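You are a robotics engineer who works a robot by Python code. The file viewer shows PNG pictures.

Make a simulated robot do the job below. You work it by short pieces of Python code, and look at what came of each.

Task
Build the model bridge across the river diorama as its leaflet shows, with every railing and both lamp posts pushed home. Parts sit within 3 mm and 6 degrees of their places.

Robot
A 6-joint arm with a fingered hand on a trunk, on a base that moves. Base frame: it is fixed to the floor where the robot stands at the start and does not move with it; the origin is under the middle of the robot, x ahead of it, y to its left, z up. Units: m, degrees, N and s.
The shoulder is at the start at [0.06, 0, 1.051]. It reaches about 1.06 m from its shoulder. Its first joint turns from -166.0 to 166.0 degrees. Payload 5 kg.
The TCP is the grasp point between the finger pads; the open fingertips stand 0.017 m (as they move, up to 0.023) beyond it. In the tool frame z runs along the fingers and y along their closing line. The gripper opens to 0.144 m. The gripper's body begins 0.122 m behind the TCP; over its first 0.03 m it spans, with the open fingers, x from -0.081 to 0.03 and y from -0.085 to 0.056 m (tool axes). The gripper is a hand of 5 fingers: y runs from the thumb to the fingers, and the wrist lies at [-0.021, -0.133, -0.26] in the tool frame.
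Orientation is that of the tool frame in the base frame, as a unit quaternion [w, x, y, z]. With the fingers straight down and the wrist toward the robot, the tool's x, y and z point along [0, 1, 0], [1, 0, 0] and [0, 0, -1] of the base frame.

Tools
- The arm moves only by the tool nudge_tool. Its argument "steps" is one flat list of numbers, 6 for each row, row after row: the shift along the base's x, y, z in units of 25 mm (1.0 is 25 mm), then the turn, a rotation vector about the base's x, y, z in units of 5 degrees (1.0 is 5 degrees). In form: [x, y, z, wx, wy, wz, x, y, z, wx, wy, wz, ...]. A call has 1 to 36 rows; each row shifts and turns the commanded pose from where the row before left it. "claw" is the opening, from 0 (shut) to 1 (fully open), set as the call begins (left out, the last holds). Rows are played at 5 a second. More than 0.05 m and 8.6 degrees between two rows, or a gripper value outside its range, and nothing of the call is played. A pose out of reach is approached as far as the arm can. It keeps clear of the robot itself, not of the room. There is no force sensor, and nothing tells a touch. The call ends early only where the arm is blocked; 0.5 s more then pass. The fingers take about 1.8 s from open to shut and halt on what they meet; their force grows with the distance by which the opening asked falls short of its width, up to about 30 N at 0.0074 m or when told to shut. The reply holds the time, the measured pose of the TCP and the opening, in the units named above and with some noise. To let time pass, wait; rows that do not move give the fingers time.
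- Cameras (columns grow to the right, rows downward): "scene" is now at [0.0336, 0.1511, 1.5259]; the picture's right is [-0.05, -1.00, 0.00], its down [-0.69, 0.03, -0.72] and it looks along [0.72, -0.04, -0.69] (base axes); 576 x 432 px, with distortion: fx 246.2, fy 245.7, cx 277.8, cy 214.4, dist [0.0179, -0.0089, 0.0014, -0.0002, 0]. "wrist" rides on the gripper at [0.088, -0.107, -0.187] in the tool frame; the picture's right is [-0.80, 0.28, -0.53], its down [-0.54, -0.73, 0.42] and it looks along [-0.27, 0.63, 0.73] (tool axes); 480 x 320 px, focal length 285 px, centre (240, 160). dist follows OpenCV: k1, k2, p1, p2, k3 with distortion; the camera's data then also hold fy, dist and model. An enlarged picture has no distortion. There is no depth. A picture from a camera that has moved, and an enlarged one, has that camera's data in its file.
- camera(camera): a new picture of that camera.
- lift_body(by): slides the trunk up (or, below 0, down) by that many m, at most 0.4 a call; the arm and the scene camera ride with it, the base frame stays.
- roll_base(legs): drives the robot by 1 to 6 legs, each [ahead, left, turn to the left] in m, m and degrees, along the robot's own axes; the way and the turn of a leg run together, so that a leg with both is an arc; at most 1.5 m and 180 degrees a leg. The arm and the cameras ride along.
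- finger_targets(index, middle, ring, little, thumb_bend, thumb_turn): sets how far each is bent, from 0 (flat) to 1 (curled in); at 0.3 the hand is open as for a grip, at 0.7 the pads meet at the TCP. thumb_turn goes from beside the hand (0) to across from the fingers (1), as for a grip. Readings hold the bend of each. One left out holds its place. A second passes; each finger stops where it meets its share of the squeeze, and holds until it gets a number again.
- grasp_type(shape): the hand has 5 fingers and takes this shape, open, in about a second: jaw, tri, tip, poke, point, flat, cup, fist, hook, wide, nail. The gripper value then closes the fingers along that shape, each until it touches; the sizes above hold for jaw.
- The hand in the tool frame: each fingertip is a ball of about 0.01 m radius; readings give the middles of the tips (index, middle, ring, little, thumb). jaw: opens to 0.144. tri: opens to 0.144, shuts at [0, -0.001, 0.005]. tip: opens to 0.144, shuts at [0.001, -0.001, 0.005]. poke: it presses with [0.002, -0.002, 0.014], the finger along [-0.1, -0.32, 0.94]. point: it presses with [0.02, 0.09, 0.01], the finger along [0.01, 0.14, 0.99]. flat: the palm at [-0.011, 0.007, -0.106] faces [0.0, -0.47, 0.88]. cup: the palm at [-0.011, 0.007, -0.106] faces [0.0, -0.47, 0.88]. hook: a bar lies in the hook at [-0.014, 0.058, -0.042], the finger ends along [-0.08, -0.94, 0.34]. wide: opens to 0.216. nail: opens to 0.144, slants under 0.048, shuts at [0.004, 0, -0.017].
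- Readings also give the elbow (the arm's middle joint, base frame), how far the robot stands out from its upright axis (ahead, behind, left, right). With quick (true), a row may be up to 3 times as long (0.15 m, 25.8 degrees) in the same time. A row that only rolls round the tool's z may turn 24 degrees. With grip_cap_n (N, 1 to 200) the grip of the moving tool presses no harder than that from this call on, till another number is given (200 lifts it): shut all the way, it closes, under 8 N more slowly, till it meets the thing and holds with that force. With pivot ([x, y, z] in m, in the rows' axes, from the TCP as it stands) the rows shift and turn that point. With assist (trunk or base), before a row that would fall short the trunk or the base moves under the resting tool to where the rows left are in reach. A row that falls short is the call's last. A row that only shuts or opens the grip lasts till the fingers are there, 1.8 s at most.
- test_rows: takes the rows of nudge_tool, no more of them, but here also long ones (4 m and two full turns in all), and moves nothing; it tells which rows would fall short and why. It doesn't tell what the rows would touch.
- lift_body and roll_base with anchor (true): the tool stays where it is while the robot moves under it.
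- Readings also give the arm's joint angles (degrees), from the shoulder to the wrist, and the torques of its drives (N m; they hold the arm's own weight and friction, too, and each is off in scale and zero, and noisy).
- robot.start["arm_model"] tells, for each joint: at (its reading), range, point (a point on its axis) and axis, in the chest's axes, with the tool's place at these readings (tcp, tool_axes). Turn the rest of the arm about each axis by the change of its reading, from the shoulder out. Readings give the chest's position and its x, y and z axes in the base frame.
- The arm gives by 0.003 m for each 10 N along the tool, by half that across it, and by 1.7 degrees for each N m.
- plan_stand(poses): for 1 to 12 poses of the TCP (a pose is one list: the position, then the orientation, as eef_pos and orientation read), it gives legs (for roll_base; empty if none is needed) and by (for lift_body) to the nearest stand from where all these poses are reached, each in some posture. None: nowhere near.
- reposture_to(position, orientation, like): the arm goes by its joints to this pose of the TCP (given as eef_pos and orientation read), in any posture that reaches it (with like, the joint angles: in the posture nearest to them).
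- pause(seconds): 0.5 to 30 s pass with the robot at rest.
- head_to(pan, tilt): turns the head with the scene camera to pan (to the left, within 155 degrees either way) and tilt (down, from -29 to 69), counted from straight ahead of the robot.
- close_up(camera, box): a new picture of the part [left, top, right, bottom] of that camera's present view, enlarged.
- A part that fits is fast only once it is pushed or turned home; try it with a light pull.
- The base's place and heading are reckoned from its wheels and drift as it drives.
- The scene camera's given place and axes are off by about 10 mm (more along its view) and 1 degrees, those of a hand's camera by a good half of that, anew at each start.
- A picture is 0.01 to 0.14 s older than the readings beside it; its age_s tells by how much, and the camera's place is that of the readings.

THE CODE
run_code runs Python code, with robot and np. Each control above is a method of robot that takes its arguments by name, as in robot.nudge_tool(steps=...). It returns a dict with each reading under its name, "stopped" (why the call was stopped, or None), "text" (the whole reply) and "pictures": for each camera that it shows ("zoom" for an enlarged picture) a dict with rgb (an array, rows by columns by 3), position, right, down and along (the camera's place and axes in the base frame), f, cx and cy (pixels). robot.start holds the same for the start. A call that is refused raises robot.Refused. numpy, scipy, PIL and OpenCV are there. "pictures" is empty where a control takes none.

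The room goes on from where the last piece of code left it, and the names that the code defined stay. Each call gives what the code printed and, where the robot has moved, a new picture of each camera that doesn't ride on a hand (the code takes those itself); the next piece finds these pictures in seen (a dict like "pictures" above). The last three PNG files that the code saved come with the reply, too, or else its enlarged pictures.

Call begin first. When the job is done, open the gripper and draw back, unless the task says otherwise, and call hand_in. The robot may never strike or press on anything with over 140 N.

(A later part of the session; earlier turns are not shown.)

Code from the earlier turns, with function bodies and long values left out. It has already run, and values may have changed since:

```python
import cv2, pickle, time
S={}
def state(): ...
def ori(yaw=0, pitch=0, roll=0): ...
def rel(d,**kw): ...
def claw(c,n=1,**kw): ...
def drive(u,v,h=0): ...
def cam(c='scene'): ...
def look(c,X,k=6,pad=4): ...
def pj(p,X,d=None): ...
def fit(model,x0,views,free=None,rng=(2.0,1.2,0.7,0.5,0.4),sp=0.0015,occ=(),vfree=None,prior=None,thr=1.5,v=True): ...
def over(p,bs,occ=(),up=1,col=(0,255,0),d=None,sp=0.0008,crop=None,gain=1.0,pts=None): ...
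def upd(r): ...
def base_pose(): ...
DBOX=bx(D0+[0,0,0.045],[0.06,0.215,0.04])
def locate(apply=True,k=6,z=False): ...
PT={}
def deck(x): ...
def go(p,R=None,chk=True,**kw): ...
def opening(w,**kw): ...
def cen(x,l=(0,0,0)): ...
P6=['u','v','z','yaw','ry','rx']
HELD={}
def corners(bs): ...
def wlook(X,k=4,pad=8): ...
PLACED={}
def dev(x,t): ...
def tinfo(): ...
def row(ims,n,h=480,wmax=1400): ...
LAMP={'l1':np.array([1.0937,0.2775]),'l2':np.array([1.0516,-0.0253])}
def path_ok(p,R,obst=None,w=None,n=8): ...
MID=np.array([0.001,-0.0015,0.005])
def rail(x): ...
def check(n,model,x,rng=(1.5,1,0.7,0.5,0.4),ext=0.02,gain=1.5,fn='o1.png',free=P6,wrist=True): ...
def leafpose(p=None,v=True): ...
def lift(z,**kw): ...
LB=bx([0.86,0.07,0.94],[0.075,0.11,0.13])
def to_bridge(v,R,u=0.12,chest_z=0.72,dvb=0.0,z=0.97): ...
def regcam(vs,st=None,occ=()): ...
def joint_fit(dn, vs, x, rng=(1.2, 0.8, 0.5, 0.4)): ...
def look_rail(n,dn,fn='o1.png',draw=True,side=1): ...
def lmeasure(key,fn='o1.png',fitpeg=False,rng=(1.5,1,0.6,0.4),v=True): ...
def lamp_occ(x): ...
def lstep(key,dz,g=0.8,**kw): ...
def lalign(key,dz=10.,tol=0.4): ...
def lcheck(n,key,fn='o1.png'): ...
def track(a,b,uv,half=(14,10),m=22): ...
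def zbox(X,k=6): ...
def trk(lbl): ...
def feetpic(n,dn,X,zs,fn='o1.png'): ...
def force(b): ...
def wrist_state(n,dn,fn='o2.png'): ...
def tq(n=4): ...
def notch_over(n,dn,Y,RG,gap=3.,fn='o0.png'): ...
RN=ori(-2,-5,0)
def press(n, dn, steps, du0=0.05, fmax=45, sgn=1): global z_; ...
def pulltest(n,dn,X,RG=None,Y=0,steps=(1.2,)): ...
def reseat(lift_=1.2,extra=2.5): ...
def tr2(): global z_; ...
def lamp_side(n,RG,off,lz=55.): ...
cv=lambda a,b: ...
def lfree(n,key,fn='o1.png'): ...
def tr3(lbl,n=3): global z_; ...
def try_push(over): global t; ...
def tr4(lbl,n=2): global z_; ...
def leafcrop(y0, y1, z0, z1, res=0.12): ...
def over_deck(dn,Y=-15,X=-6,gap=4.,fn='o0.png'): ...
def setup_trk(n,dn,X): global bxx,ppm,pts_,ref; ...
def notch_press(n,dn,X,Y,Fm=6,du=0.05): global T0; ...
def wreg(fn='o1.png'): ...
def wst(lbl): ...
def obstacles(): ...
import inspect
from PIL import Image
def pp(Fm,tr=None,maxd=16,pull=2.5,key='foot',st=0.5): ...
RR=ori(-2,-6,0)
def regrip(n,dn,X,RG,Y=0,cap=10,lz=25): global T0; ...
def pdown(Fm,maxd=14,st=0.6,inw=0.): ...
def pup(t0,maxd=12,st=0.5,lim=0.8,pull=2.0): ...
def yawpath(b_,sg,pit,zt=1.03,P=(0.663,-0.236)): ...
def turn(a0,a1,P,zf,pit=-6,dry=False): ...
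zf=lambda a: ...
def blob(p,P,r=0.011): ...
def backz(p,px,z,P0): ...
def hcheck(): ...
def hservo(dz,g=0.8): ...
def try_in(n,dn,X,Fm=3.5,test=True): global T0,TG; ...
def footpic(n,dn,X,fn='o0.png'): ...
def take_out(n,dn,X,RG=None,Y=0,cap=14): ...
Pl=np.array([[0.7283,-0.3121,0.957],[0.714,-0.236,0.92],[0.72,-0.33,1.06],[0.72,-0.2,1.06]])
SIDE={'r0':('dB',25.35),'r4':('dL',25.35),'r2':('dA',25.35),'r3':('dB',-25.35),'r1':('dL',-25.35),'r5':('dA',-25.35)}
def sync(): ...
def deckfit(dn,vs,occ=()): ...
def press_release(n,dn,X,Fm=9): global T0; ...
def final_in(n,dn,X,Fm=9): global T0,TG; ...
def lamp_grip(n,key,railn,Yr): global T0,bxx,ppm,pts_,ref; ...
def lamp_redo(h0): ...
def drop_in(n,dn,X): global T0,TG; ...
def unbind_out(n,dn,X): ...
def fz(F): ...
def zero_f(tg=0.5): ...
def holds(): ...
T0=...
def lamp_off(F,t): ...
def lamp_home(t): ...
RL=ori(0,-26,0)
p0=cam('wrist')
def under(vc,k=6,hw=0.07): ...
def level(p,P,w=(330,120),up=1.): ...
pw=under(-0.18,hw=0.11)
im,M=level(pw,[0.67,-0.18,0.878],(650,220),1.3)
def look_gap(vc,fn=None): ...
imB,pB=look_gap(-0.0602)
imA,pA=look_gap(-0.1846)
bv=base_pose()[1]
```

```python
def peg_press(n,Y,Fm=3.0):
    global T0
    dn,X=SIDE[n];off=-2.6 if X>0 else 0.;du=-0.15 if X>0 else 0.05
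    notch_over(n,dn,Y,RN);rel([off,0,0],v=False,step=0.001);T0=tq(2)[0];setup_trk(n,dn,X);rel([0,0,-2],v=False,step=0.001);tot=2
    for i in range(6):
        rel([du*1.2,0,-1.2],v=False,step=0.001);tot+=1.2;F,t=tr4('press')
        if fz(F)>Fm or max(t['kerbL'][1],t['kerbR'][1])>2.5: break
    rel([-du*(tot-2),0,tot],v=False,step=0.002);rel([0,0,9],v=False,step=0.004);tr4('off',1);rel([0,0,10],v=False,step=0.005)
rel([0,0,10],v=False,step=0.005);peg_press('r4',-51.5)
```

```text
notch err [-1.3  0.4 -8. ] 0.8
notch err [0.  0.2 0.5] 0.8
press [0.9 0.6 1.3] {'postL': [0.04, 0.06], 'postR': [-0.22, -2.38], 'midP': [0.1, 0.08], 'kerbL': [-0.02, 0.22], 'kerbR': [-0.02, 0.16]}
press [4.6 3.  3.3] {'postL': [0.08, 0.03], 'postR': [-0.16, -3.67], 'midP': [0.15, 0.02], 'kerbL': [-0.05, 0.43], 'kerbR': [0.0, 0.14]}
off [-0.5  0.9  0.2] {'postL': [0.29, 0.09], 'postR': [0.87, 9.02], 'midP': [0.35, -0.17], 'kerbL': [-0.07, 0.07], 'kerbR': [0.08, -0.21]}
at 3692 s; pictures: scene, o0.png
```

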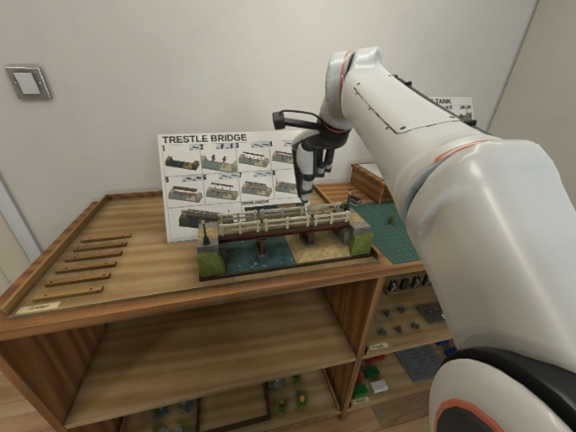

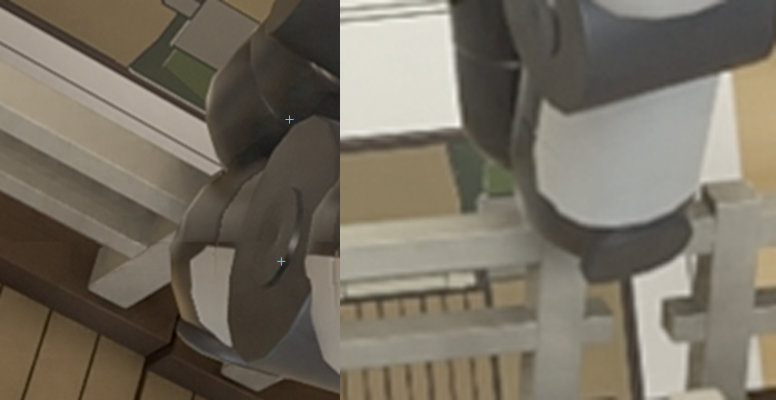

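```python
rel([0,0,25],v=False,step=0.008);to_bridge(-0.009,RN,z=0.99,u=0.12)
peg_press('r0',-41);peg_press('r0',41)
go(cen(PT['r0'],(0,0,25))-RN@MID+[0,0,0.04],RN,v=False,step=0.008);print(look_rail('r0','dB'));deckfit('dB',look_rail.vs)
```

```text
base [ 0.1189 -0.0071 -0.144 ] None tcp [ 0.6891 -0.008   0.9987]
{'u': '688.36±0.16', 'v': '-122.07±0.06', 'yaw': '0.02±0.06'} n 560 inl 0.77
notch err [ -0.9   0.7 -10.2] 0.82
notch err [0.4 0.2 0.1] 0.83
press [0.9 1.1 1.8] {'postL': [0.04, 0.05], 'postR': [0.01, -2.9], 'midP': [0.08, 0.04], 'kerbL': [-0.03, -0.05], 'kerbR': [-0.02, 0.05]}
press [4.5 3.6 3.3] {'postL': [-0.06, 0.09], 'postR': [-0.2, -4.01], 'midP': [-0.04, 0.05], 'kerbL': [-0.07, -0.05], 'kerbR': [-0.1, 0.17]}
off [-0.8  0.7  0.4] {'postL': [0.03, -0.04], 'postR': [-0.44, 10.0], 'midP': [0.11, -0.07], 'kerbL': [-0.03, -0.02], 'kerbR': [0.04, -0.2]}
notch err [-0.7 -0.2 -8.8] 0.85
notch err [-0.1  0.4  0.1] 0.84
press [3.7 1.6 3. ] {'postL': [0.65, -2.79], 'postR': [-0.14, 0.05], 'midP': [-0.09, -0.01], 'kerbL': [0.01, -0.03], 'kerbR': [0.01, 0.16]}
press [4.9 4.  4.1] {'postL': [0.71, -3.41], 'postR': [-0.16, 0.02], 'midP': [-0.09, -0.07], 'kerbL': [0.01, -0.06], 'kerbR': [0.02, 0.14]}
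off [-0.4  1.6  0.1] {'postL': [1.42, 10.2], 'postR': [-0.16, 0.02], 'midP': [-0.13, -0.07], 'kerbL': [0.03, -0.05], 'kerbR': [0.05, 0.07]}
([array([24.95, 40.76,  0.81]), array([ 25.37, -41.24,   0.51])], {'u': -0.12, 'v': 0.23, 'z': -0.03, 'yaw': -0.0, 'ry': 0.23, 'rx': -0.17}, array([-0.9, -0.4,  0.9]))
dB {'u': 688.95, 'v': -9.69, 'yaw': 0.06} 0.84
at 3775 s; pictures: scene, o0.png, o1.png
```

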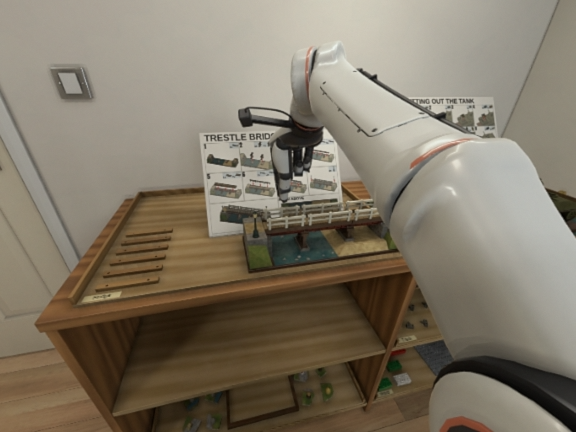

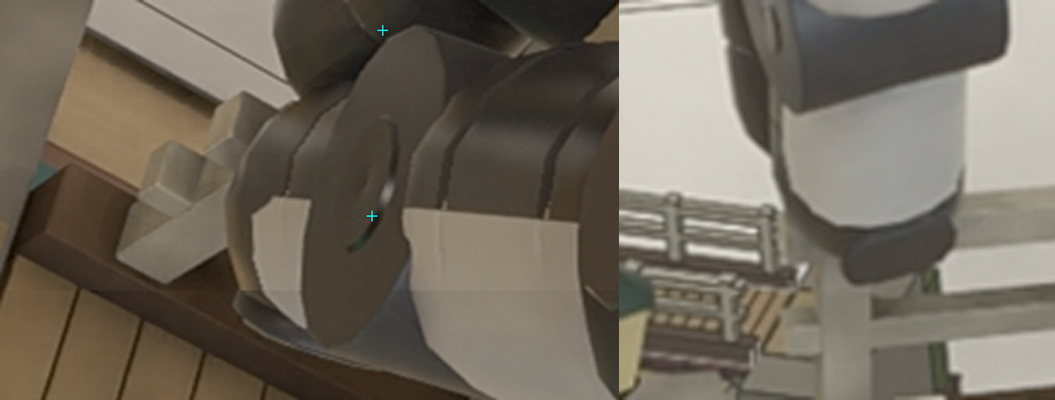

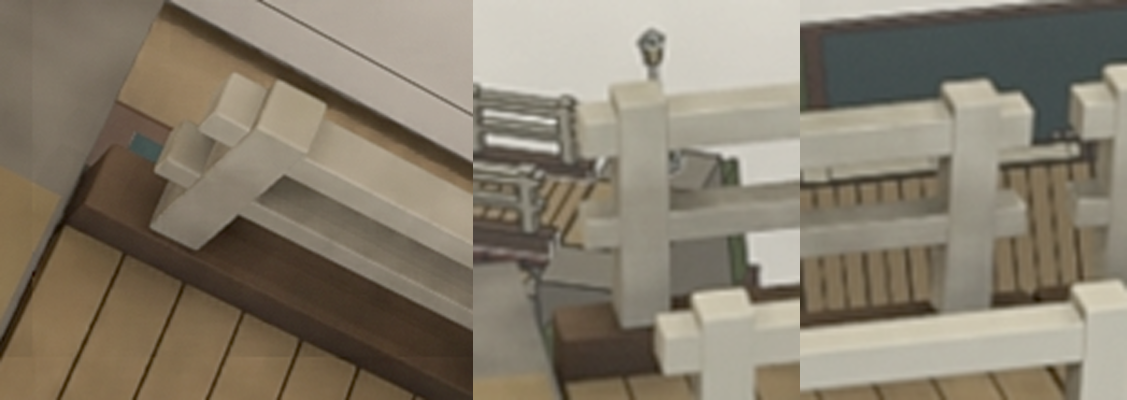

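```python
exec(inspect.getsource(peg_press).replace('def peg_press(n,Y,Fm=3.0)','def peg_press2(n,Y,RN=RN,Fm=3.0)'))
rel([0,0,25],v=False,step=0.008);to_bridge(-0.236,RN,z=1.0,u=0.12)
peg_press2('r2',41)
RN2=ori(-2,-5,-9);del LAMP['l2']
top=cen(PT['r2'],(0,-41,29.4));N_=np.array([0.0007,-0.0013,0.005])
go(top+[0,0.03,0.06]-RN2@N_,RN2,step=0.008,astep=2,v=False);go(top+[0,0,0.045]-RN2@N_,RN2,step=0.008,v=False);p1=look('scene',Pl-[0,0,0.03],4)
go(top+[0,0,0.025]-RN2@N_,RN2,step=0.005,v=False);p2=look('scene',Pl-[0,0,0.03],4)
row([over(p1,[],gain=1.2),over(p2,[],gain=1.2)],'o1.png',480)
```

```text
base [ 0.12   -0.2355 -0.2557] None tcp [ 0.6903 -0.2366  0.9998]
{'u': '689.04±0.14', 'v': '-124.71±0.06', 'yaw': '-0.12±0.05'} n 525 inl 0.75
notch err [-0.7 -0.9 -8.9] 0.75
notch err [ 0.6  0.1 -0.3] 0.75
press [3.  2.2 2.7] {'postL': [-0.68, -2.46], 'postR': [-0.12, 0.36], 'midP': [-0.06, 0.1], 'kerbL': [0.02, -0.04], 'kerbR': [-0.02, 0.03]}
press [4.  4.6 4.4] {'postL': [-0.3, -3.06], 'postR': [0.03, 0.04], 'midP': [0.03, 0.0], 'kerbL': [0.06, -0.11], 'kerbR': [0.0, -0.01]}
off [-1.5  1.6  0.8] {'postL': [-0.57, 9.97], 'postR': [-0.17, 0.05], 'midP': [-0.13, -0.05], 'kerbL': [0.06, -0.08], 'kerbR': [0.04, 0.01]}
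at 3829 s; pictures: scene, o0.png, o1.png
```

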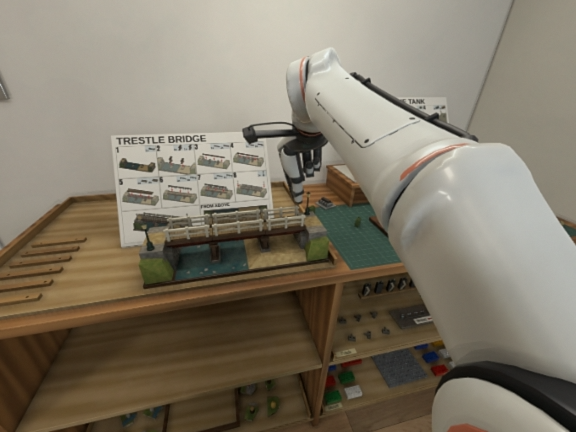

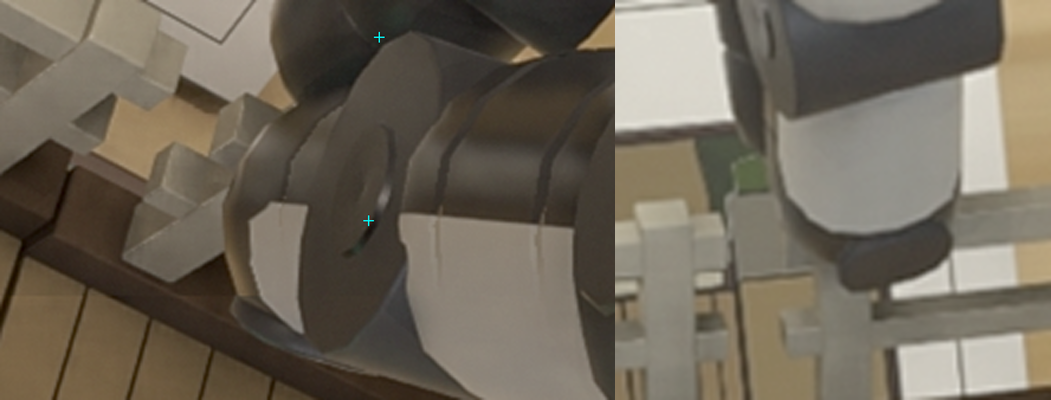

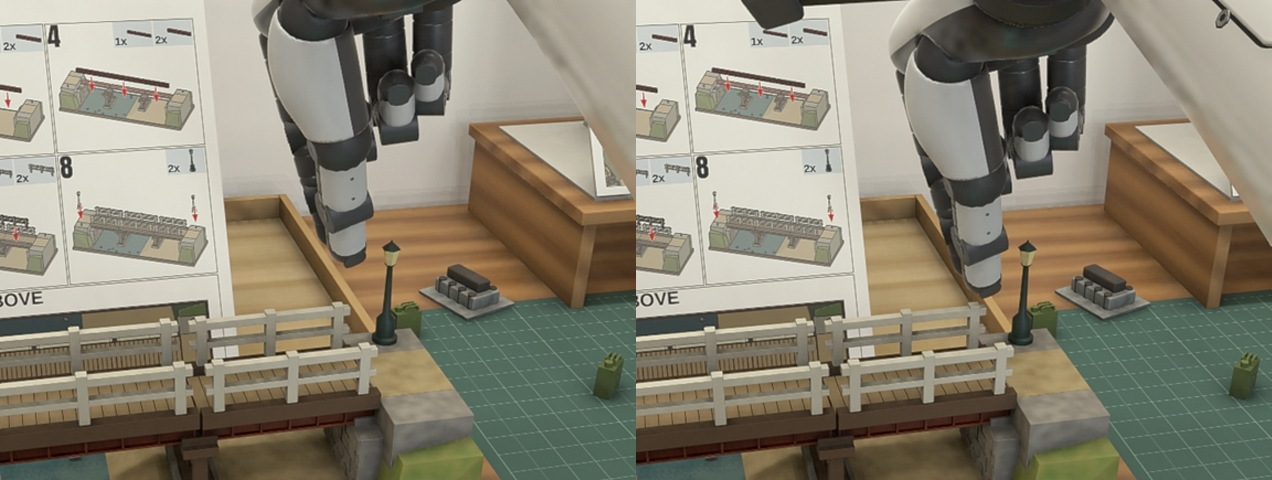

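```python
peg_press2('r2',-41,RN=RN2)
rel([0,10,25],v=False,step=0.008);go(cen(PT['r2'],(0,0,25))-RN@MID+[0,0,0.045],RN,v=False,step=0.008,astep=2);LAMP['l2']=np.array([0.7283,-0.3121])
print(look_rail('r2','dA'));deckfit('dA',look_rail.vs)
```

```text
notch err [-0.6 -0.2 -9.3] 0.75
notch err [0.2 0.3 0.1] 0.74
press [ 1.3 -0.   1.3] {'postL': [-0.25, 0.03], 'postR': [0.18, -2.37], 'midP': [-0.26, 0.06], 'kerbL': [-0.11, 0.09], 'kerbR': [-0.04, 0.03]}
press [4.8 2.9 4. ] {'postL': [-0.28, 0.05], 'postR': [0.13, -3.49], 'midP': [-0.3, 0.02], 'kerbL': [-0.15, 0.17], 'kerbR': [-0.07, 0.01]}
off [-1.5 -0.1  0. ] {'postL': [-0.28, -0.02], 'postR': [0.94, 9.12], 'midP': [-0.31, -0.06], 'kerbL': [-0.17, 0.07], 'kerbR': [-0.03, -0.03]}
([array([25.14, 41.03,  0.74]), array([ 25.43, -40.97,   0.58])], {'u': 0.04, 'v': -0.33, 'z': -0.02, 'yaw': -0.3, 'ry': 0.16, 'rx': -0.35}, array([-1.5,  0.4,  0.5]))
dA {'u': 688.45, 'v': -235.48, 'yaw': 0.66} 0.82
at 3867 s; pictures: scene, o0.png, o1.png
```

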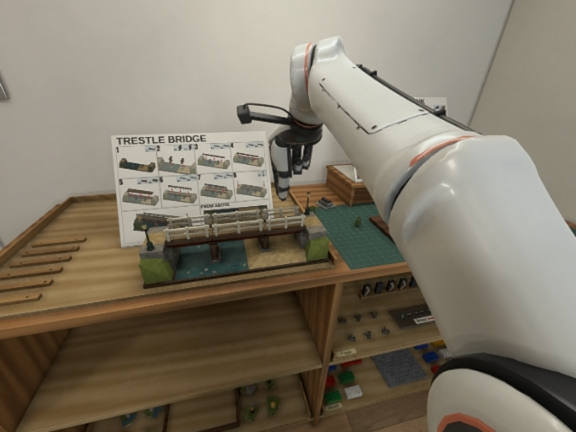

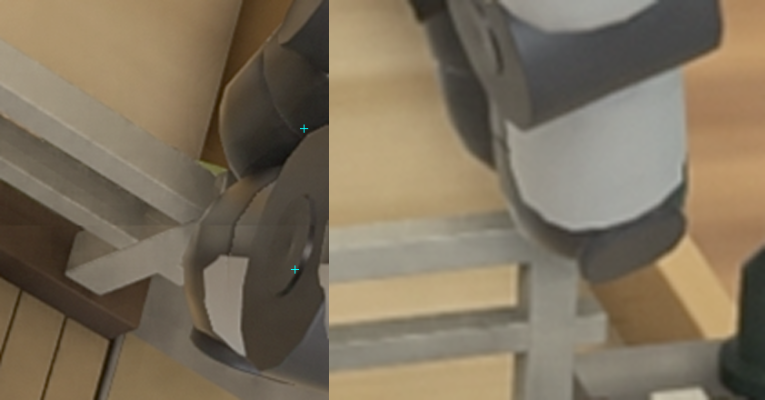

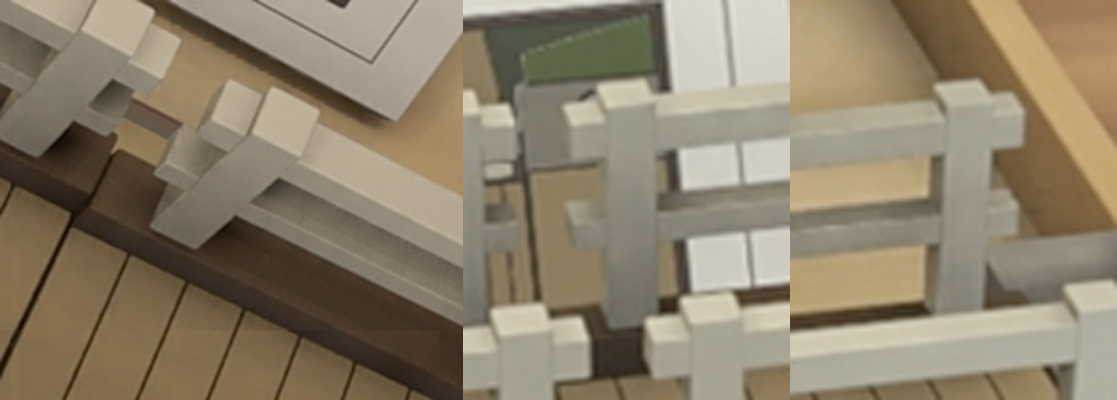

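```python
rel([0,0,20],v=False,step=0.008);to_bridge(-0.236,RN,z=1.0,u=0.09)
go([0.663,-0.236,0.97],RN,v=False,step=0.01)
peg_press2('r5',-41);peg_press2('r5',41)
go(cen(PT['r5'],(0,0,25))-RN@MID+[0,0,0.04],RN,v=False,step=0.008);print(look_rail('r5','dA',fn='o2.png'));deckfit('dA',look_rail.vs)
rel([0,0,20],v=False,step=0.008);to_bridge(-0.122,RN,z=0.99,u=0.09)
peg_press2('r1',-51.5);peg_press2('r1',51.5)
go(cen(PT['r1'],(0,0,25))-RN@MID+[0,0,0.04],RN,v=False,step=0.008);print(look_rail('r1','dL'));deckfit('dL',look_rail.vs)
```

```text
base [ 0.0919 -0.2376 -0.1254] None tcp [ 0.6903 -0.236   0.9984]
{'u': '688.74±0.16', 'v': '-122.83±0.06', 'yaw': '-0.02±0.06'} n 593 inl 0.74
notch err [ 0.1  0.5 -9.5] 0.79
notch err [ 0.1 -0.3 -0. ] 0.78
press [3.2 1.4 1.3] {'postL': [0.32, 0.59], 'postR': [0.29, 0.63], 'midP': [0.24, 1.18], 'kerbL': [0.03, -0.05], 'kerbR': [-0.01, 0.12]}
press [4.1 2.6 2.7] {'postL': [0.17, 0.65], 'postR': [0.19, 0.54], 'midP': [0.06, 1.32], 'kerbL': [0.0, -0.02], 'kerbR': [-0.05, 0.08]}
off [-1.2  0.5 -0. ] {'postL': [0.43, 0.18], 'postR': [0.43, -0.08], 'midP': [0.45, 0.07], 'kerbL': [0.02, -0.03], 'kerbR': [0.03, -0.04]}
notch err [-1.1  0.1 -9.2] 0.78
notch err [0.1 0.2 0.1] 0.76
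press [3.1 2.3 1.5] {'postL': [-0.21, 0.19], 'postR': [-0.13, 0.44], 'midP': [-0.18, 0.3], 'kerbL': [-0.01, -0.01], 'kerbR': [-0.05, 0.01]}
press [5.1 3.5 2.4] {'postL': [-0.3, 0.22], 'postR': [-0.25, 0.35], 'midP': [-0.31, 0.35], 'kerbL': [-0.04, -0.05], 'kerbR': [-0.09, -0.04]}
off [-0.5  0.9  0.4] {'postL': [-0.14, 0.22], 'postR': [-0.1, 0.24], 'midP': [-0.22, 0.14], 'kerbL': [0.02, 0.04], 'kerbR': [0.01, 0.05]}
([array([-25.24,  40.79,   0.45]), array([-25.38, -41.21,   0.49])], {'u': -0.01, 'v': -0.04, 'z': 0.2, 'yaw': -0.12, 'ry': -0.08, 'rx': -0.15}, array([ 0.4, -0.4,  0.6]))
dA {'u': 688.64, 'v': -235.65, 'yaw': 0.66} 0.83
base [ 0.0895 -0.122  -0.1125] None tcp [ 0.6905 -0.121   0.9992]
{'u': '688.86±0.16', 'v': '-122.91±0.06', 'yaw': '0.05±0.06'} n 597 inl 0.82
notch err [-1.5  0.8 -8. ] 0.83
notch err [-0.2  0.4 -0.2] 0.82
press [-0.4 -0.7 -0.2] {'postL': [0.15, 0.22], 'postR': [0.1, 0.21], 'midP': [0.09, 0.4], 'kerbL': [0.0, 0.09], 'kerbR': [-0.01, 0.12]}
press [2.8 2.2 1. ] {'postL': [0.14, 0.42], 'postR': [0.08, 0.51], 'midP': [-0.04, 1.02], 'kerbL': [0.02, 0.08], 'kerbR': [-0.02, 0.1]}
press [3.7 2.9 2.5] {'postL': [0.14, 0.33], 'postR': [0.07, 0.47], 'midP': [-0.03, 0.94], 'kerbL': [0.01, 0.03], 'kerbR': [-0.03, 0.08]}
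off [-0.2 -0.  -0.9] {'postL': [0.1, 0.05], 'postR': [0.09, 0.04], 'midP': [0.08, -0.03], 'kerbL': [-0.02, 0.07], 'kerbR': [-0.03, 0.11]}
notch err [-1.4  0.2 -7.4] 0.83
notch err [ 0.7  0.2 -0.8] 0.83
notch err [ 0.2 -0.3 -0.2] 0.83
press [4.2 2.7 2. ] {'postL': [-0.11, 0.11], 'postR': [-0.1, 0.21], 'midP': [-0.11, 0.22], 'kerbL': [-0.03, 0.09], 'kerbR': [-0.06, 0.15]}
off [0.3 0.2 0.3] {'postL': [0.01, 0.23], 'postR': [-0.03, 0.14], 'midP': [-0.03, 0.11], 'kerbL': [-0.0, 0.12], 'kerbR': [0.0, 0.11]}
([array([-25.42,  51.44,   0.54]), array([-25.36, -51.56,   0.49])], {'u': -0.13, 'v': -0.06, 'z': -0.24, 'yaw': -0.04, 'ry': 0.51, 'rx': -0.09}, array([ 1.3, -0.6, -0. ]))
dL {'u': 689.39, 'v': -122.58, 'yaw': -0.08} 0.87
at 4016 s; pictures: scene, o2.png, o0.png, o1.png
```

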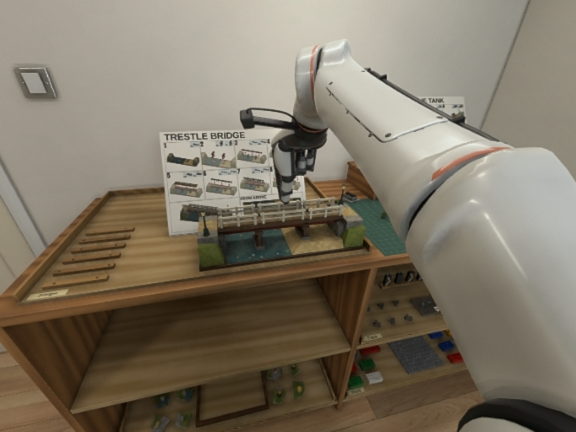

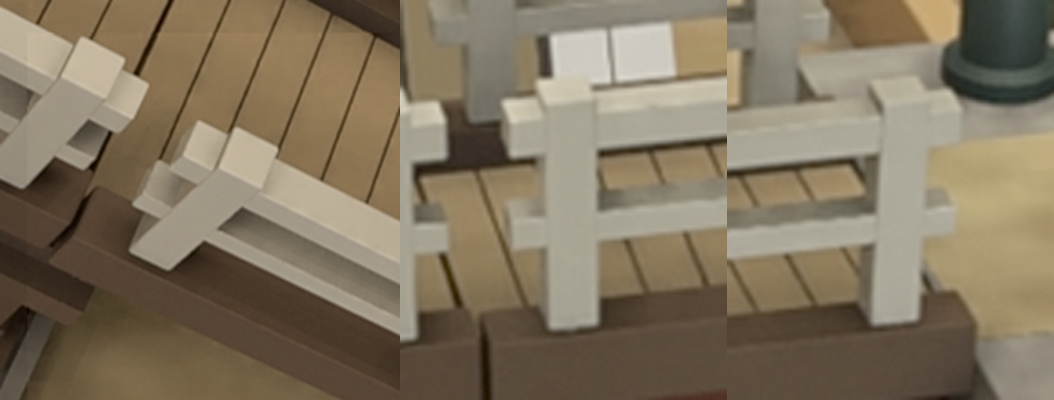

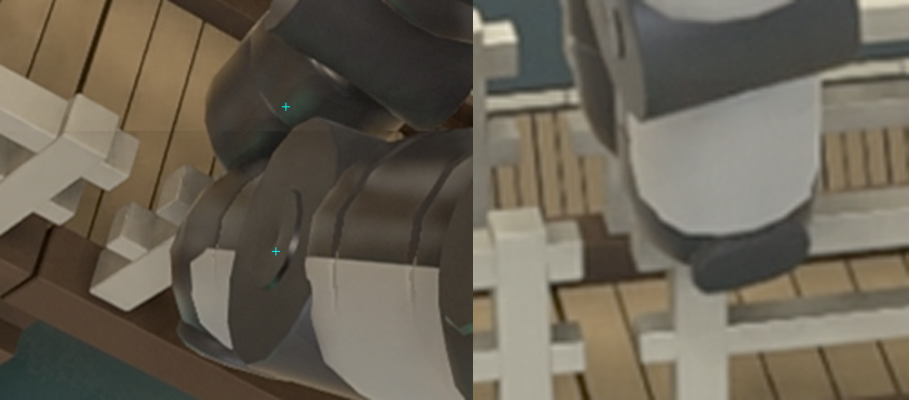

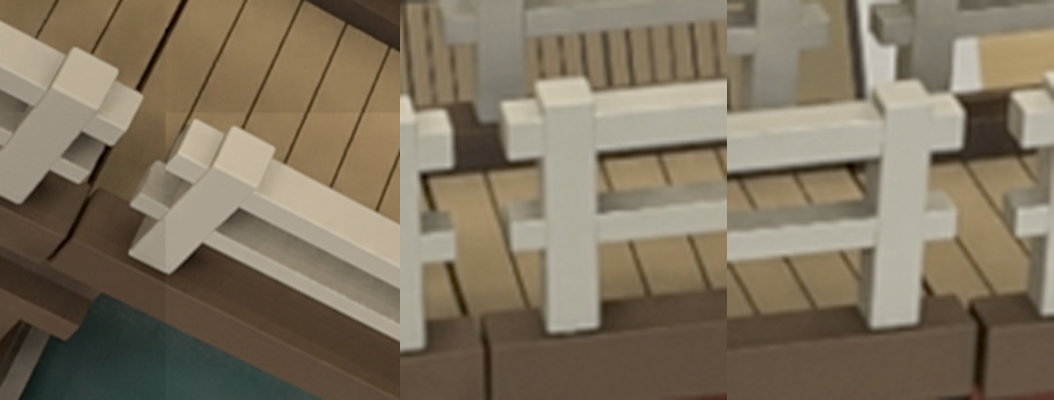

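```python
rel([0,0,20],v=False,step=0.008);to_bridge(-0.009,RN,z=0.99,u=0.12)
n,dn,X='r0','dB',25.35
def reltilt(n,dn):
    x=dict(PT[n]);cs=corners(rail(x)+deck(PT[dn]));pw=wlook(cs,4);ps=look('scene',np.r_[cs+[0,0.04,0],cs-[0,0.04,0.02]]);regcam([pw,ps]);best=None
    for ry in(0,-4,4):
        y=fit(rail,dict(x,ry=float(ry)),[pw,ps],free=P6,rng=(1.5,1.0,0.7,0.5,0.4),thr=1.0,sp=0.001,prior=dict(u=2,v=2,z=1.5,yaw=3,rx=3,ry=6),v=False)
        if best is None or fit.q>best[0]: best=(fit.q,y)
    HELD['n']=n;e,dd=joint_fit(dn,[pw,ps],best[1]);print('rail',dev(best[1],x),round(best[0],2),'deck',dd);return pw
notch_over(n,dn,0,RN);rel([-2.6,0,0],v=False,step=0.001);T0=tq(3)[0];setup_trk(n,dn,X);p_0=reltilt(n,dn);rel([0,0,-2],v=False,step=0.001);tot=2
for i in range(5):
    rel([0,0,-0.7],v=False);tot+=0.7;F,t=tr4('touch',4)
    if fz(F)>0.9: break
for i in range(2):
    rel([-1.2,0,0],v=False,step=0.0006);F,t=tr4('side');p_1=reltilt(n,dn)
rel([2.4,0,0],v=False,step=0.0008);rel([0,0,tot],v=False,step=0.002);rel([0,0,9],v=False,step=0.004);tr4('off',1);reltilt(n,dn)
```

```text
base [ 0.1201 -0.0074 -0.3095] None tcp [ 0.6904 -0.0105  1.0003]
{'u': '688.79±0.16', 'v': '-122.65±0.06', 'yaw': '-0.05±0.06'} n 573 inl 0.77
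notch err [-2.   0.  -8.7] 0.84
notch err [ 1.4 -0.  -0.7] 0.85
notch err [ 0.   0.1 -0.1] 0.85
rail {'u': -0.08, 'v': 0.01, 'z': 0.01, 'yaw': 0.09, 'ry': -0.03, 'rx': -0.03} 0.86 deck {'u': -0.12, 'v': 0.32, 'z': -0.01, 'yaw': -0.04, 'ry': 0.27, 'rx': -0.12}
touch [0.4 0.9 0.7] {'postL': [-0.13, 0.15], 'postR': [-0.26, 0.12], 'midP': [-0.21, -2.15], 'kerbL': [-0.02, -0.01], 'kerbR': [-0.04, 0.22]}
touch [4.1 3.3 3. ] {'postL': [-0.25, 0.07], 'postR': [-0.37, 0.12], 'midP': [1.11, -6.48], 'kerbL': [-0.05, -0.03], 'kerbR': [-0.04, 0.81]}
side [2.6 3.1 2.3] {'postL': [-0.11, 0.08], 'postR': [-0.15, 0.04], 'midP': [0.46, -6.13], 'kerbL': [-0.04, -0.07], 'kerbR': [0.01, 0.3]}
rail {'u': -0.13, 'v': 0.1, 'z': -0.05, 'yaw': 0.16, 'ry': 0.3, 'rx': 0.04} 0.78 deck {'u': -0.31, 'v': 0.3, 'z': 0.0, 'yaw': -0.05, 'ry': 0.56, 'rx': -0.18}
side [4.6 4.1 3.8] {'postL': [0.05, -0.09], 'postR': [0.18, -0.21], 'midP': [0.81, -6.58], 'kerbL': [-0.03, -0.09], 'kerbR': [0.13, -0.12]}
rail {'u': -0.19, 'v': 0.01, 'z': 0.13, 'yaw': -0.08, 'ry': -0.29, 'rx': -0.0} 0.82 deck {'u': -0.11, 'v': 0.27, 'z': 0.01, 'yaw': -0.16, 'ry': 0.18, 'rx': -0.08}
off [-1.3 -0.4  0.2] {'postL': [0.23, -0.01], 'postR': [0.36, -0.04], 'midP': [2.84, 6.29], 'kerbL': [-0.0, 0.0], 'kerbR': [0.15, -0.32]}
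rail {'u': -0.09, 'v': -0.15, 'z': 0.06, 'yaw': -0.16, 'ry': 0.05, 'rx': -0.02} 0.88 deck {'u': -0.06, 'v': 0.24, 'z': -0.11, 'yaw': -0.11, 'ry': 0.27, 'rx': -0.13}
at 4058 s; pictures: scene, o0.png
```

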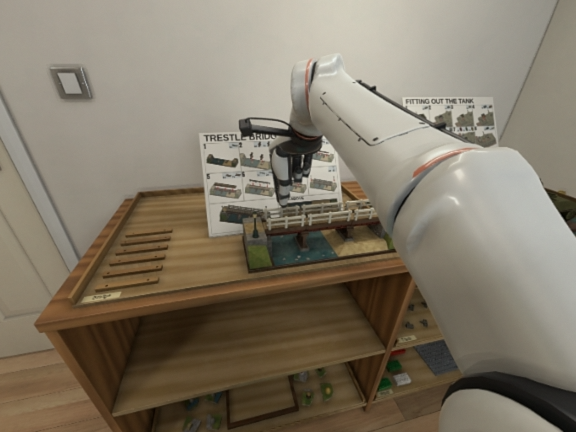

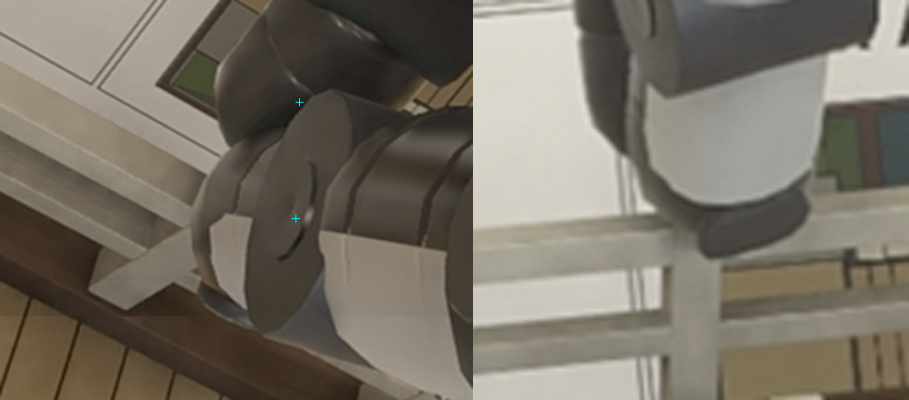

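```python
rel([0,0,10],v=False,step=0.005);opening(0.02)
def side_test(n,sg):
    global T0
    dn,X=SIDE[n];G=cen(PT[n],(0,0,26.5));go(G-RN@MID+[0,0,0.015],RN,step=0.005,v=False);go(G-RN@MID,RN,step=0.004,v=False)
    rel([sg*4,0,0],v=False,step=0.002);setup_trk(n,dn,X);T0=tq(2)[0];tot=4
    for i in range(10):
        rel([sg*0.8,0,0],v=False);tot+=0.8;F,t=tr4(f'side {tot:.1f}',1)
        if max(abs(t['postL'][1]),abs(t['postR'][1]))>(1.0 if X>0 else 0.45): break
    reltilt(n,dn);rel([-sg*tot,0,0],v=False,step=0.003);tr4('back',1);rel([0,0,15],v=False,step=0.005);reltilt(n,dn)
side_test('r0',-1)
```

```text
side 4.8 [-1.  -0.2 -0.2] {'postL': [0.02, 0.01], 'postR': [0.02, 0.0], 'midP': [-0.21, -1.2], 'kerbL': [-0.0, 0.01], 'kerbR': [0.02, 0.07]}
side 5.6 [1.7 0.5 0.5] {'postL': [0.02, 0.0], 'postR': [0.03, 0.01], 'midP': [0.43, -1.06], 'kerbL': [-0.02, -0.05], 'kerbR': [0.02, 0.05]}
side 6.4 [ 0.2  0.  -0.3] {'postL': [0.02, 0.01], 'postR': [0.02, 0.0], 'midP': [1.0, -1.97], 'kerbL': [-0.01, -0.03], 'kerbR': [0.02, 0.07]}
side 7.2 [ 1.1  0.3 -0.2] {'postL': [0.03, 0.01], 'postR': [0.02, 0.01], 'midP': [1.07, -2.68], 'kerbL': [-0.01, -0.02], 'kerbR': [0.02, 0.06]}
side 8.0 [-0.5  0.3  0.5] {'postL': [0.03, 0.01], 'postR': [0.02, 0.04], 'midP': [1.67, -2.49], 'kerbL': [-0.03, -0.08], 'kerbR': [0.01, 0.05]}
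side 8.8 [-0.4 -0.7  0. ] {'postL': [0.02, 0.01], 'postR': [0.03, 0.03], 'midP': [1.68, -2.51], 'kerbL': [-0.02, -0.09], 'kerbR': [0.01, 0.04]}
side 9.6 [1.5 0.2 0.5] {'postL': [0.08, -0.04], 'postR': [0.14, -0.02], 'midP': [2.24, -4.13], 'kerbL': [-0.01, -0.02], 'kerbR': [0.01, 0.13]}
side 10.4 [ 0.7 -1.1 -0.4] {'postL': [0.22, -0.27], 'postR': [0.31, -0.09], 'midP': [1.79, -3.95], 'kerbL': [-0.01, -0.02], 'kerbR': [0.01, 0.07]}
side 11.2 [ 1.7 -0.3  0.4] {'postL': [0.41, -0.63], 'postR': [0.45, -0.29], 'midP': [2.39, -3.85], 'kerbL': [-0.02, -0.04], 'kerbR': [0.01, 0.07]}
side 12.0 [1.7 1.  0.1] {'postL': [0.45, -1.04], 'postR': [0.54, -0.81], 'midP': [3.0, -4.87], 'kerbL': [-0.01, -0.02], 'kerbR': [0.01, 0.06]}
rail {'u': -1.85, 'v': 0.25, 'z': 1.29, 'yaw': 0.01, 'ry': -5.65, 'rx': 0.24} 0.73 deck {'u': -0.14, 'v': 0.27, 'z': -0.19, 'yaw': -0.11, 'ry': 0.59, 'rx': -0.01}
back [-4.6  0.7 -0. ] {'postL': [0.02, -0.1], 'postR': [0.08, -0.01], 'midP': [-0.81, 1.74], 'kerbL': [-0.0, 0.03], 'kerbR': [0.02, 0.04]}
rail {'u': -0.18, 'v': -0.17, 'z': -0.0, 'yaw': -0.22, 'ry': 0.04, 'rx': -0.06} 0.79 deck {'u': -0.06, 'v': 0.25, 'z': -0.13, 'yaw': -0.09, 'ry': 0.34, 'rx': -0.14}
at 4079 s; pictures: scene, 11007_zoom.png, 11008_zoom.png, 11010_zoom.png
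```

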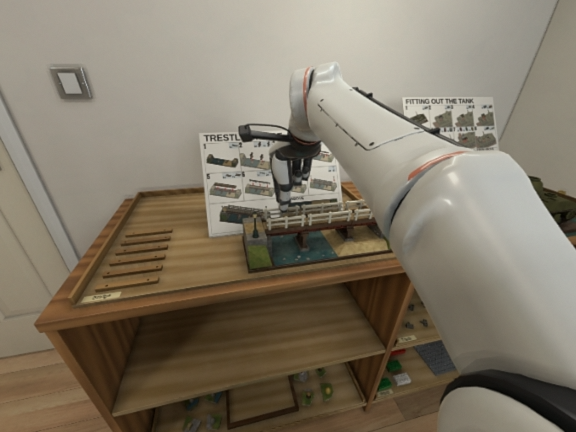

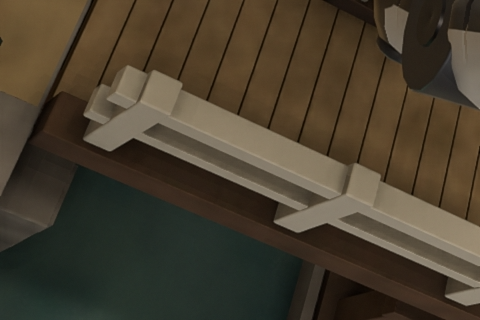

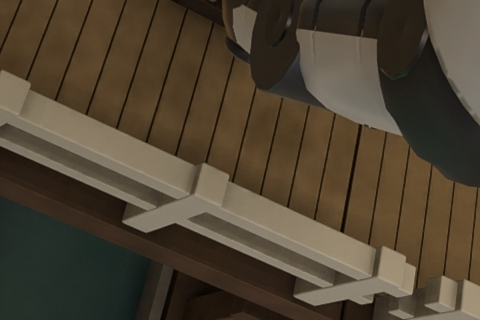

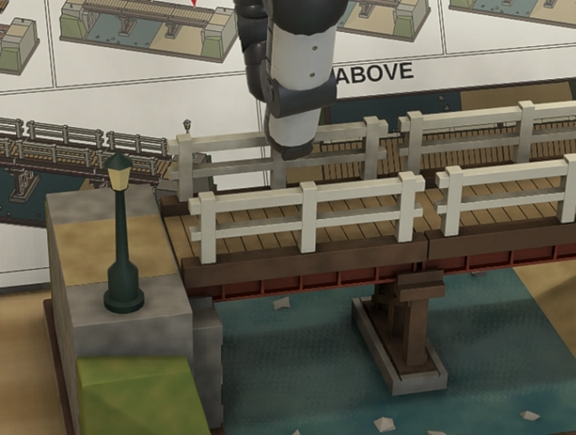

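```python
rel([0,0,10],v=False,step=0.005);claw(0,grip_cap_n=10)
peg_press2('r0',0)
rel([0,0,20],v=False,step=0.008);to_bridge(-0.009,RN,z=0.99,u=0.09)
go([0.663,-0.02,0.975],RN,v=False,step=0.01)
peg_press2('r3',-41)
top=cen(PT['r3'],(0,41,29.4));print(path_ok(top+[0,0,0.021]-RN@N_,RN));print(path_ok(top+[0,0,0.006]-RN@N_,RN))
```

```text
notch err [-1.1 -0.1 -9.4] 0.82
notch err [0.4 0.2 0.3] 0.82
press [2.8 1.2 3.1] {'postL': [0.06, -0.04], 'postR': [0.14, -0.14], 'midP': [0.31, -3.5], 'kerbL': [-0.04, -0.07], 'kerbR': [0.0, 0.07]}
press [4.6 1.9 4.2] {'postL': [0.21, -0.48], 'postR': [0.36, -0.23], 'midP': [1.06, -6.18], 'kerbL': [-0.04, -0.08], 'kerbR': [0.01, 0.03]}
off [-1.1 -0.3 -0.1] {'postL': [0.02, -0.13], 'postR': [0.02, -0.05], 'midP': [1.86, 6.72], 'kerbL': [-0.01, -0.02], 'kerbR': [0.05, -0.01]}
base [ 0.0897 -0.0095 -0.2786] None tcp [ 0.6893 -0.0099  0.9999]
{'u': '688.77±0.21', 'v': '-123.02±0.07', 'yaw': '0.03±0.07'} n 577 inl 0.7
notch err [-1.5 -0.5 -8.9] 0.81
notch err [0.1 0.2 0.3] 0.79
press [4.3 3.2 1.7] {'postL': [0.04, 0.41], 'postR': [-0.04, 0.59], 'midP': [-0.06, 0.71], 'kerbL': [-0.01, 0.01], 'kerbR': [-0.03, 0.05]}
off [1.  2.4 0.2] {'postL': [0.13, 0.06], 'postR': [0.07, 0.13], 'midP': [0.12, -0.08], 'kerbL': [0.0, -0.02], 'kerbR': [-0.0, 0.08]}
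(np.True_, 'clear 18 mm, min|J6| 70, q=[ -4. -12.   0.  90. -24.  70. -13.]')
(np.True_, 'clear 17 mm, min|J6| 68, q=[ -4. -12.   0.  93. -23.  68. -12.]')
at 4131 s; pictures: scene, o0.png
```

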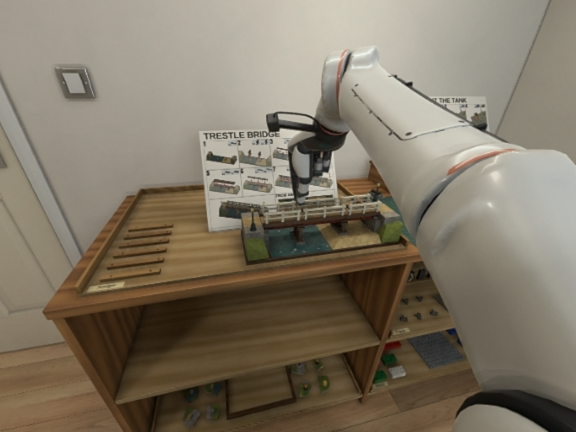

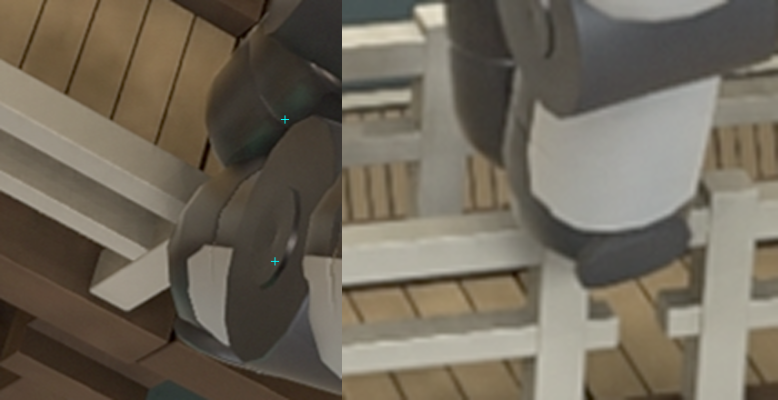

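```python
peg_press2('r3',41)
go(cen(PT['r3'],(0,0,25))-RN@MID+[0,0,0.05],RN,v=False,step=0.008)
def span_check(dn,v):
    go([0.69,v,0.975],RN,v=False,step=0.01)
    cs=corners(deck(PT[dn]));cs=np.r_[cs,cs+[0,0,0.03]];pw=wlook(cs,4);ps=look('scene',np.r_[cs+[0,0.04,0],cs-[0,0.04,0.04]]);regcam([pw,ps]);deckfit(dn,[pw,ps])
    for k,(d_,X_) in SIDE.items():
        if d_==dn:
            HELD['n']=k;e,dd=joint_fit(dn,[pw,ps],dict(PT[k]));print('  ',k,e[0],e[1],'deck z,rx,ry',dd['z'],dd['rx'],dd['ry'])
    return pw,ps
vB=span_check('dB',-0.009)
rel([0,0,20],v=False);drive(0.09,-0.122);locate();vL=span_check('dL',-0.122)
for k in('tA','tB'):
    y=check(k,PLACED[k][0],dict(PLACED[k][1]),fn='o0.png',wrist=False,free=['u','v','z']);print(k,{a:round(y[a],1) for a in('u','v','z')})
rel([0,0,20],v=False);drive(0.09,-0.236);locate();vA=span_check('dA',-0.236)
row([over(v_[0],[],gain=1.3) for v_ in(vB,vL,vA)],'o1.png',400)
```

```text
notch err [-1.4  0.4 -8.9] 0.82
notch err [ 0.1 -0.3 -0.2] 0.81
press [2.3 0.1 1.1] {'postL': [-0.01, 0.5], 'postR': [-0.01, 0.39], 'midP': [-0.05, 0.45], 'kerbL': [-0.01, 0.06], 'kerbR': [-0.02, 0.14]}
press [3.9 2.2 2.2] {'postL': [0.12, 0.52], 'postR': [0.07, 0.32], 'midP': [0.03, 0.48], 'kerbL': [0.03, 0.12], 'kerbR': [0.01, 0.12]}
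off [-1.  -1.7 -0.3] {'postL': [0.07, 0.31], 'postR': [0.04, 0.18], 'midP': [0.01, 0.15], 'kerbL': [0.03, 0.13], 'kerbR': [0.02, 0.1]}
dB {'u': 688.84, 'v': -9.94, 'yaw': -0.11} 0.83
   r0 [24.95 40.76  1.21] [ 25.03 -41.24   1.05] deck z,rx,ry -0.23 -0.12 0.6
   r3 [-25.35  40.54   0.51] [-25.32 -41.46   0.43] deck z,rx,ry -0.23 -0.08 0.41
base [ 0.0895 -0.1226 -0.3505] None tcp [ 0.6909 -0.1235  0.9927]
{'u': '688.45±0.16', 'v': '-123.75±0.06', 'yaw': '-0.14±0.06'} n 598 inl 0.81
dL {'u': 689.39, 'v': -122.63, 'yaw': -0.04} 0.85
   r4 [25.54 51.53  1.24] [ 25.19 -51.47   1.02] deck z,rx,ry -0.24 -0.14 0.55
   r1 [-25.39  51.43   0.56] [-25.32 -51.57   0.43] deck z,rx,ry -0.26 -0.14 0.55
tA {'u': 689.0, 'v': -184.7, 'z': 834.0}
tB {'u': 689.5, 'v': -60.4, 'z': 820.4}
base [ 0.0907 -0.2345 -0.1624] None tcp [ 0.6902 -0.2316  0.9957]
{'u': '688.77±0.16', 'v': '-122.68±0.06', 'yaw': '0.04±0.06'} n 588 inl 0.81
dA {'u': 688.61, 'v': -235.74, 'yaw': 0.64} 0.84
   r2 [25.35 40.95  0.42] [ 25.52 -41.05   0.29] deck z,rx,ry 0.2 -0.27 -0.12
   r5 [-25.23  40.73   0.51] [-25.28 -41.27   0.4 ] deck z,rx,ry 0.19 -0.26 -0.16
at 4183 s; pictures: scene, o0.png, o1.png
```

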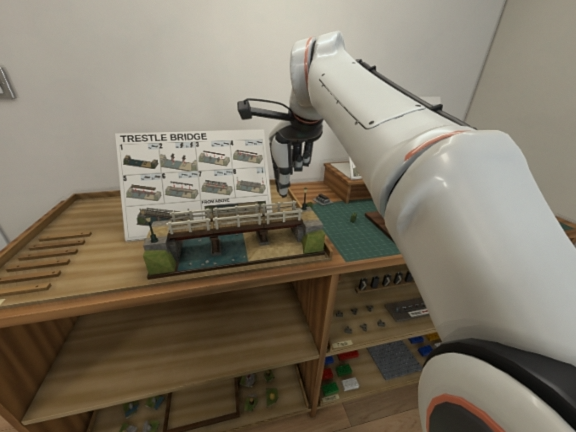

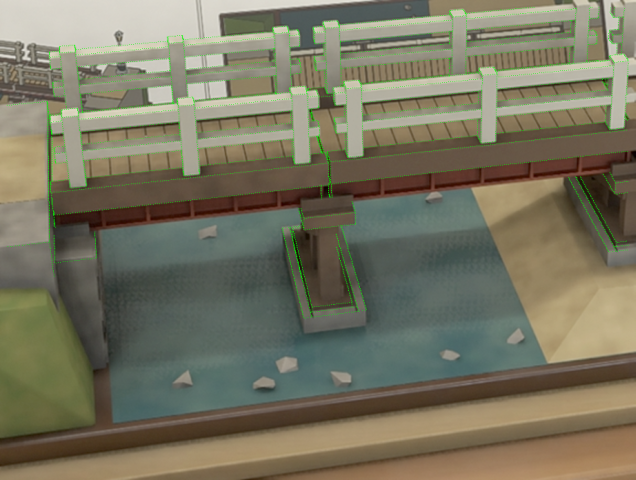

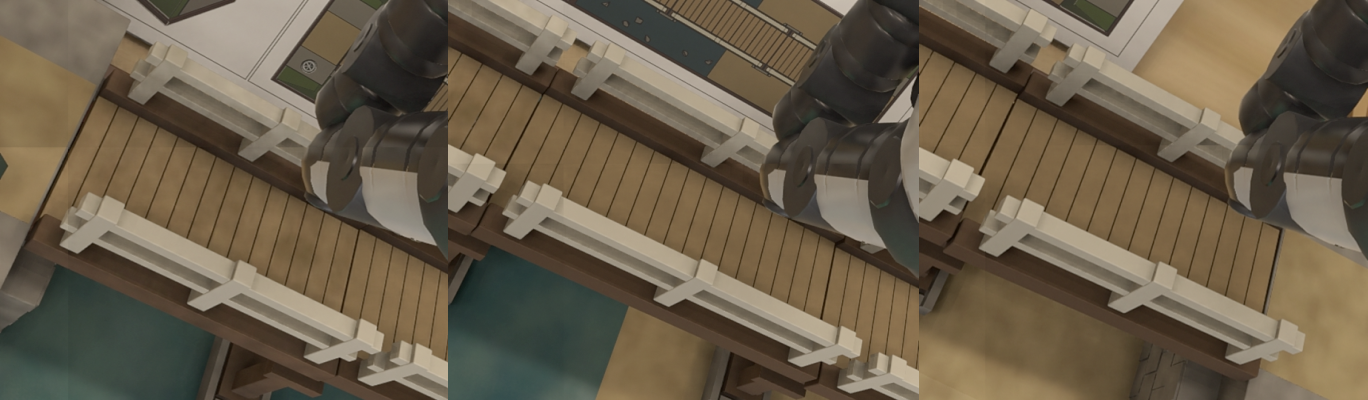

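```python
go([0.66,-0.236,1.06],RN,v=False,step=0.012);go([0.60,-0.236,1.12],ori(0,0,0),v=False,step=0.012)
lift(0.95);drive(0.0,-0.122);upd(robot.grasp_type(shape='jaw'));claw(1.0)
go([0.50,-0.30,1.25],ori(0,0,0),v=False,step=0.015);upd(robot.head_to(pan=-12,tilt=36));robot.pause(seconds=2);state()
s=cam('scene');print(S['p'],S['r']['grip_width'],base_pose())
pz=look('scene',np.r_[DBOX,DBOX+[0,0,0.06]],6);Image.fromarray(pz['rgb']).save('o1.png')
Image.fromarray(np.hstack([robot.start['pictures']['scene']['rgb'],s['rgb']])).save('o0.png')
leafpose(look('scene',LB,4))
```

```text
chest z 0.9478 tcp [ 0.6009 -0.2365  1.3485]
base [-0.0002 -0.1232 -0.1671] None tcp [ 0.51   -0.1228  1.3477]
[ 0.5003 -0.3003  1.2504] 0.1357 (np.float64(-0.0003557825341072713), np.float64(-0.12362156357708845), np.float64(-0.16713963380505686))
leaflet du,dv,yaw [-3.56  1.46 -0.14] inl 333 / 433
at 4210 s; pictures: scene, o1.png, o0.png
```

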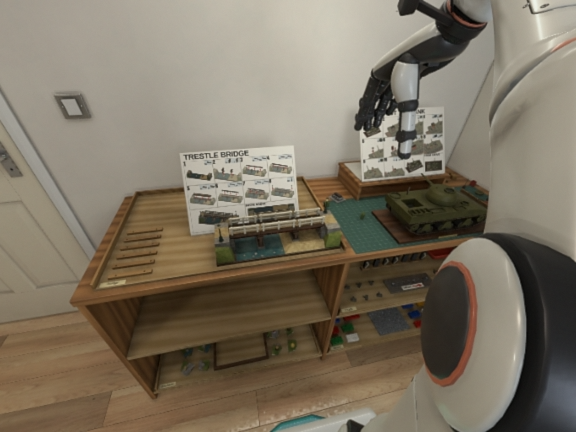

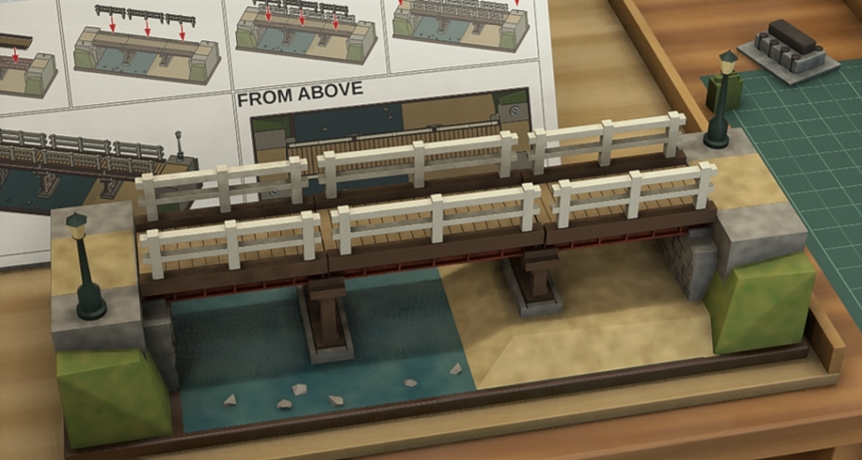

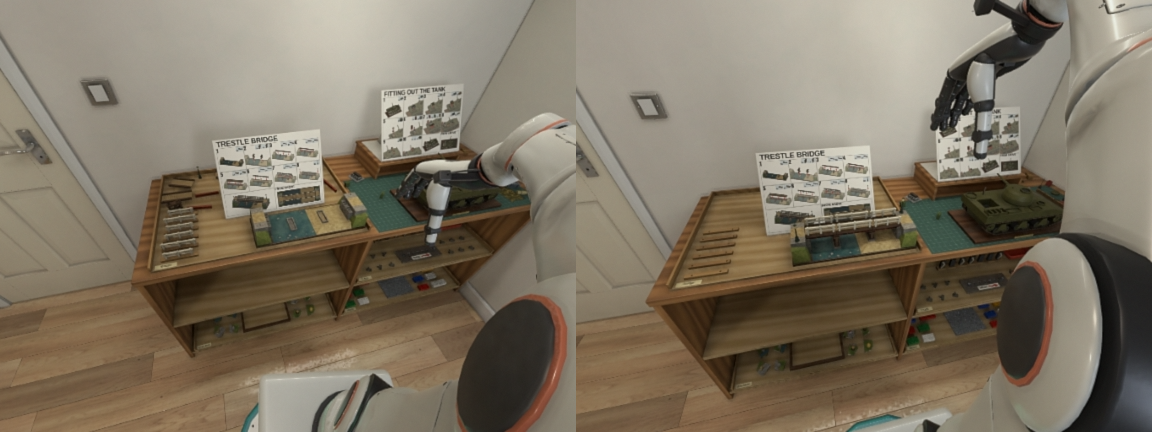

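Request:
hand_in()

```text
Handed in.
```

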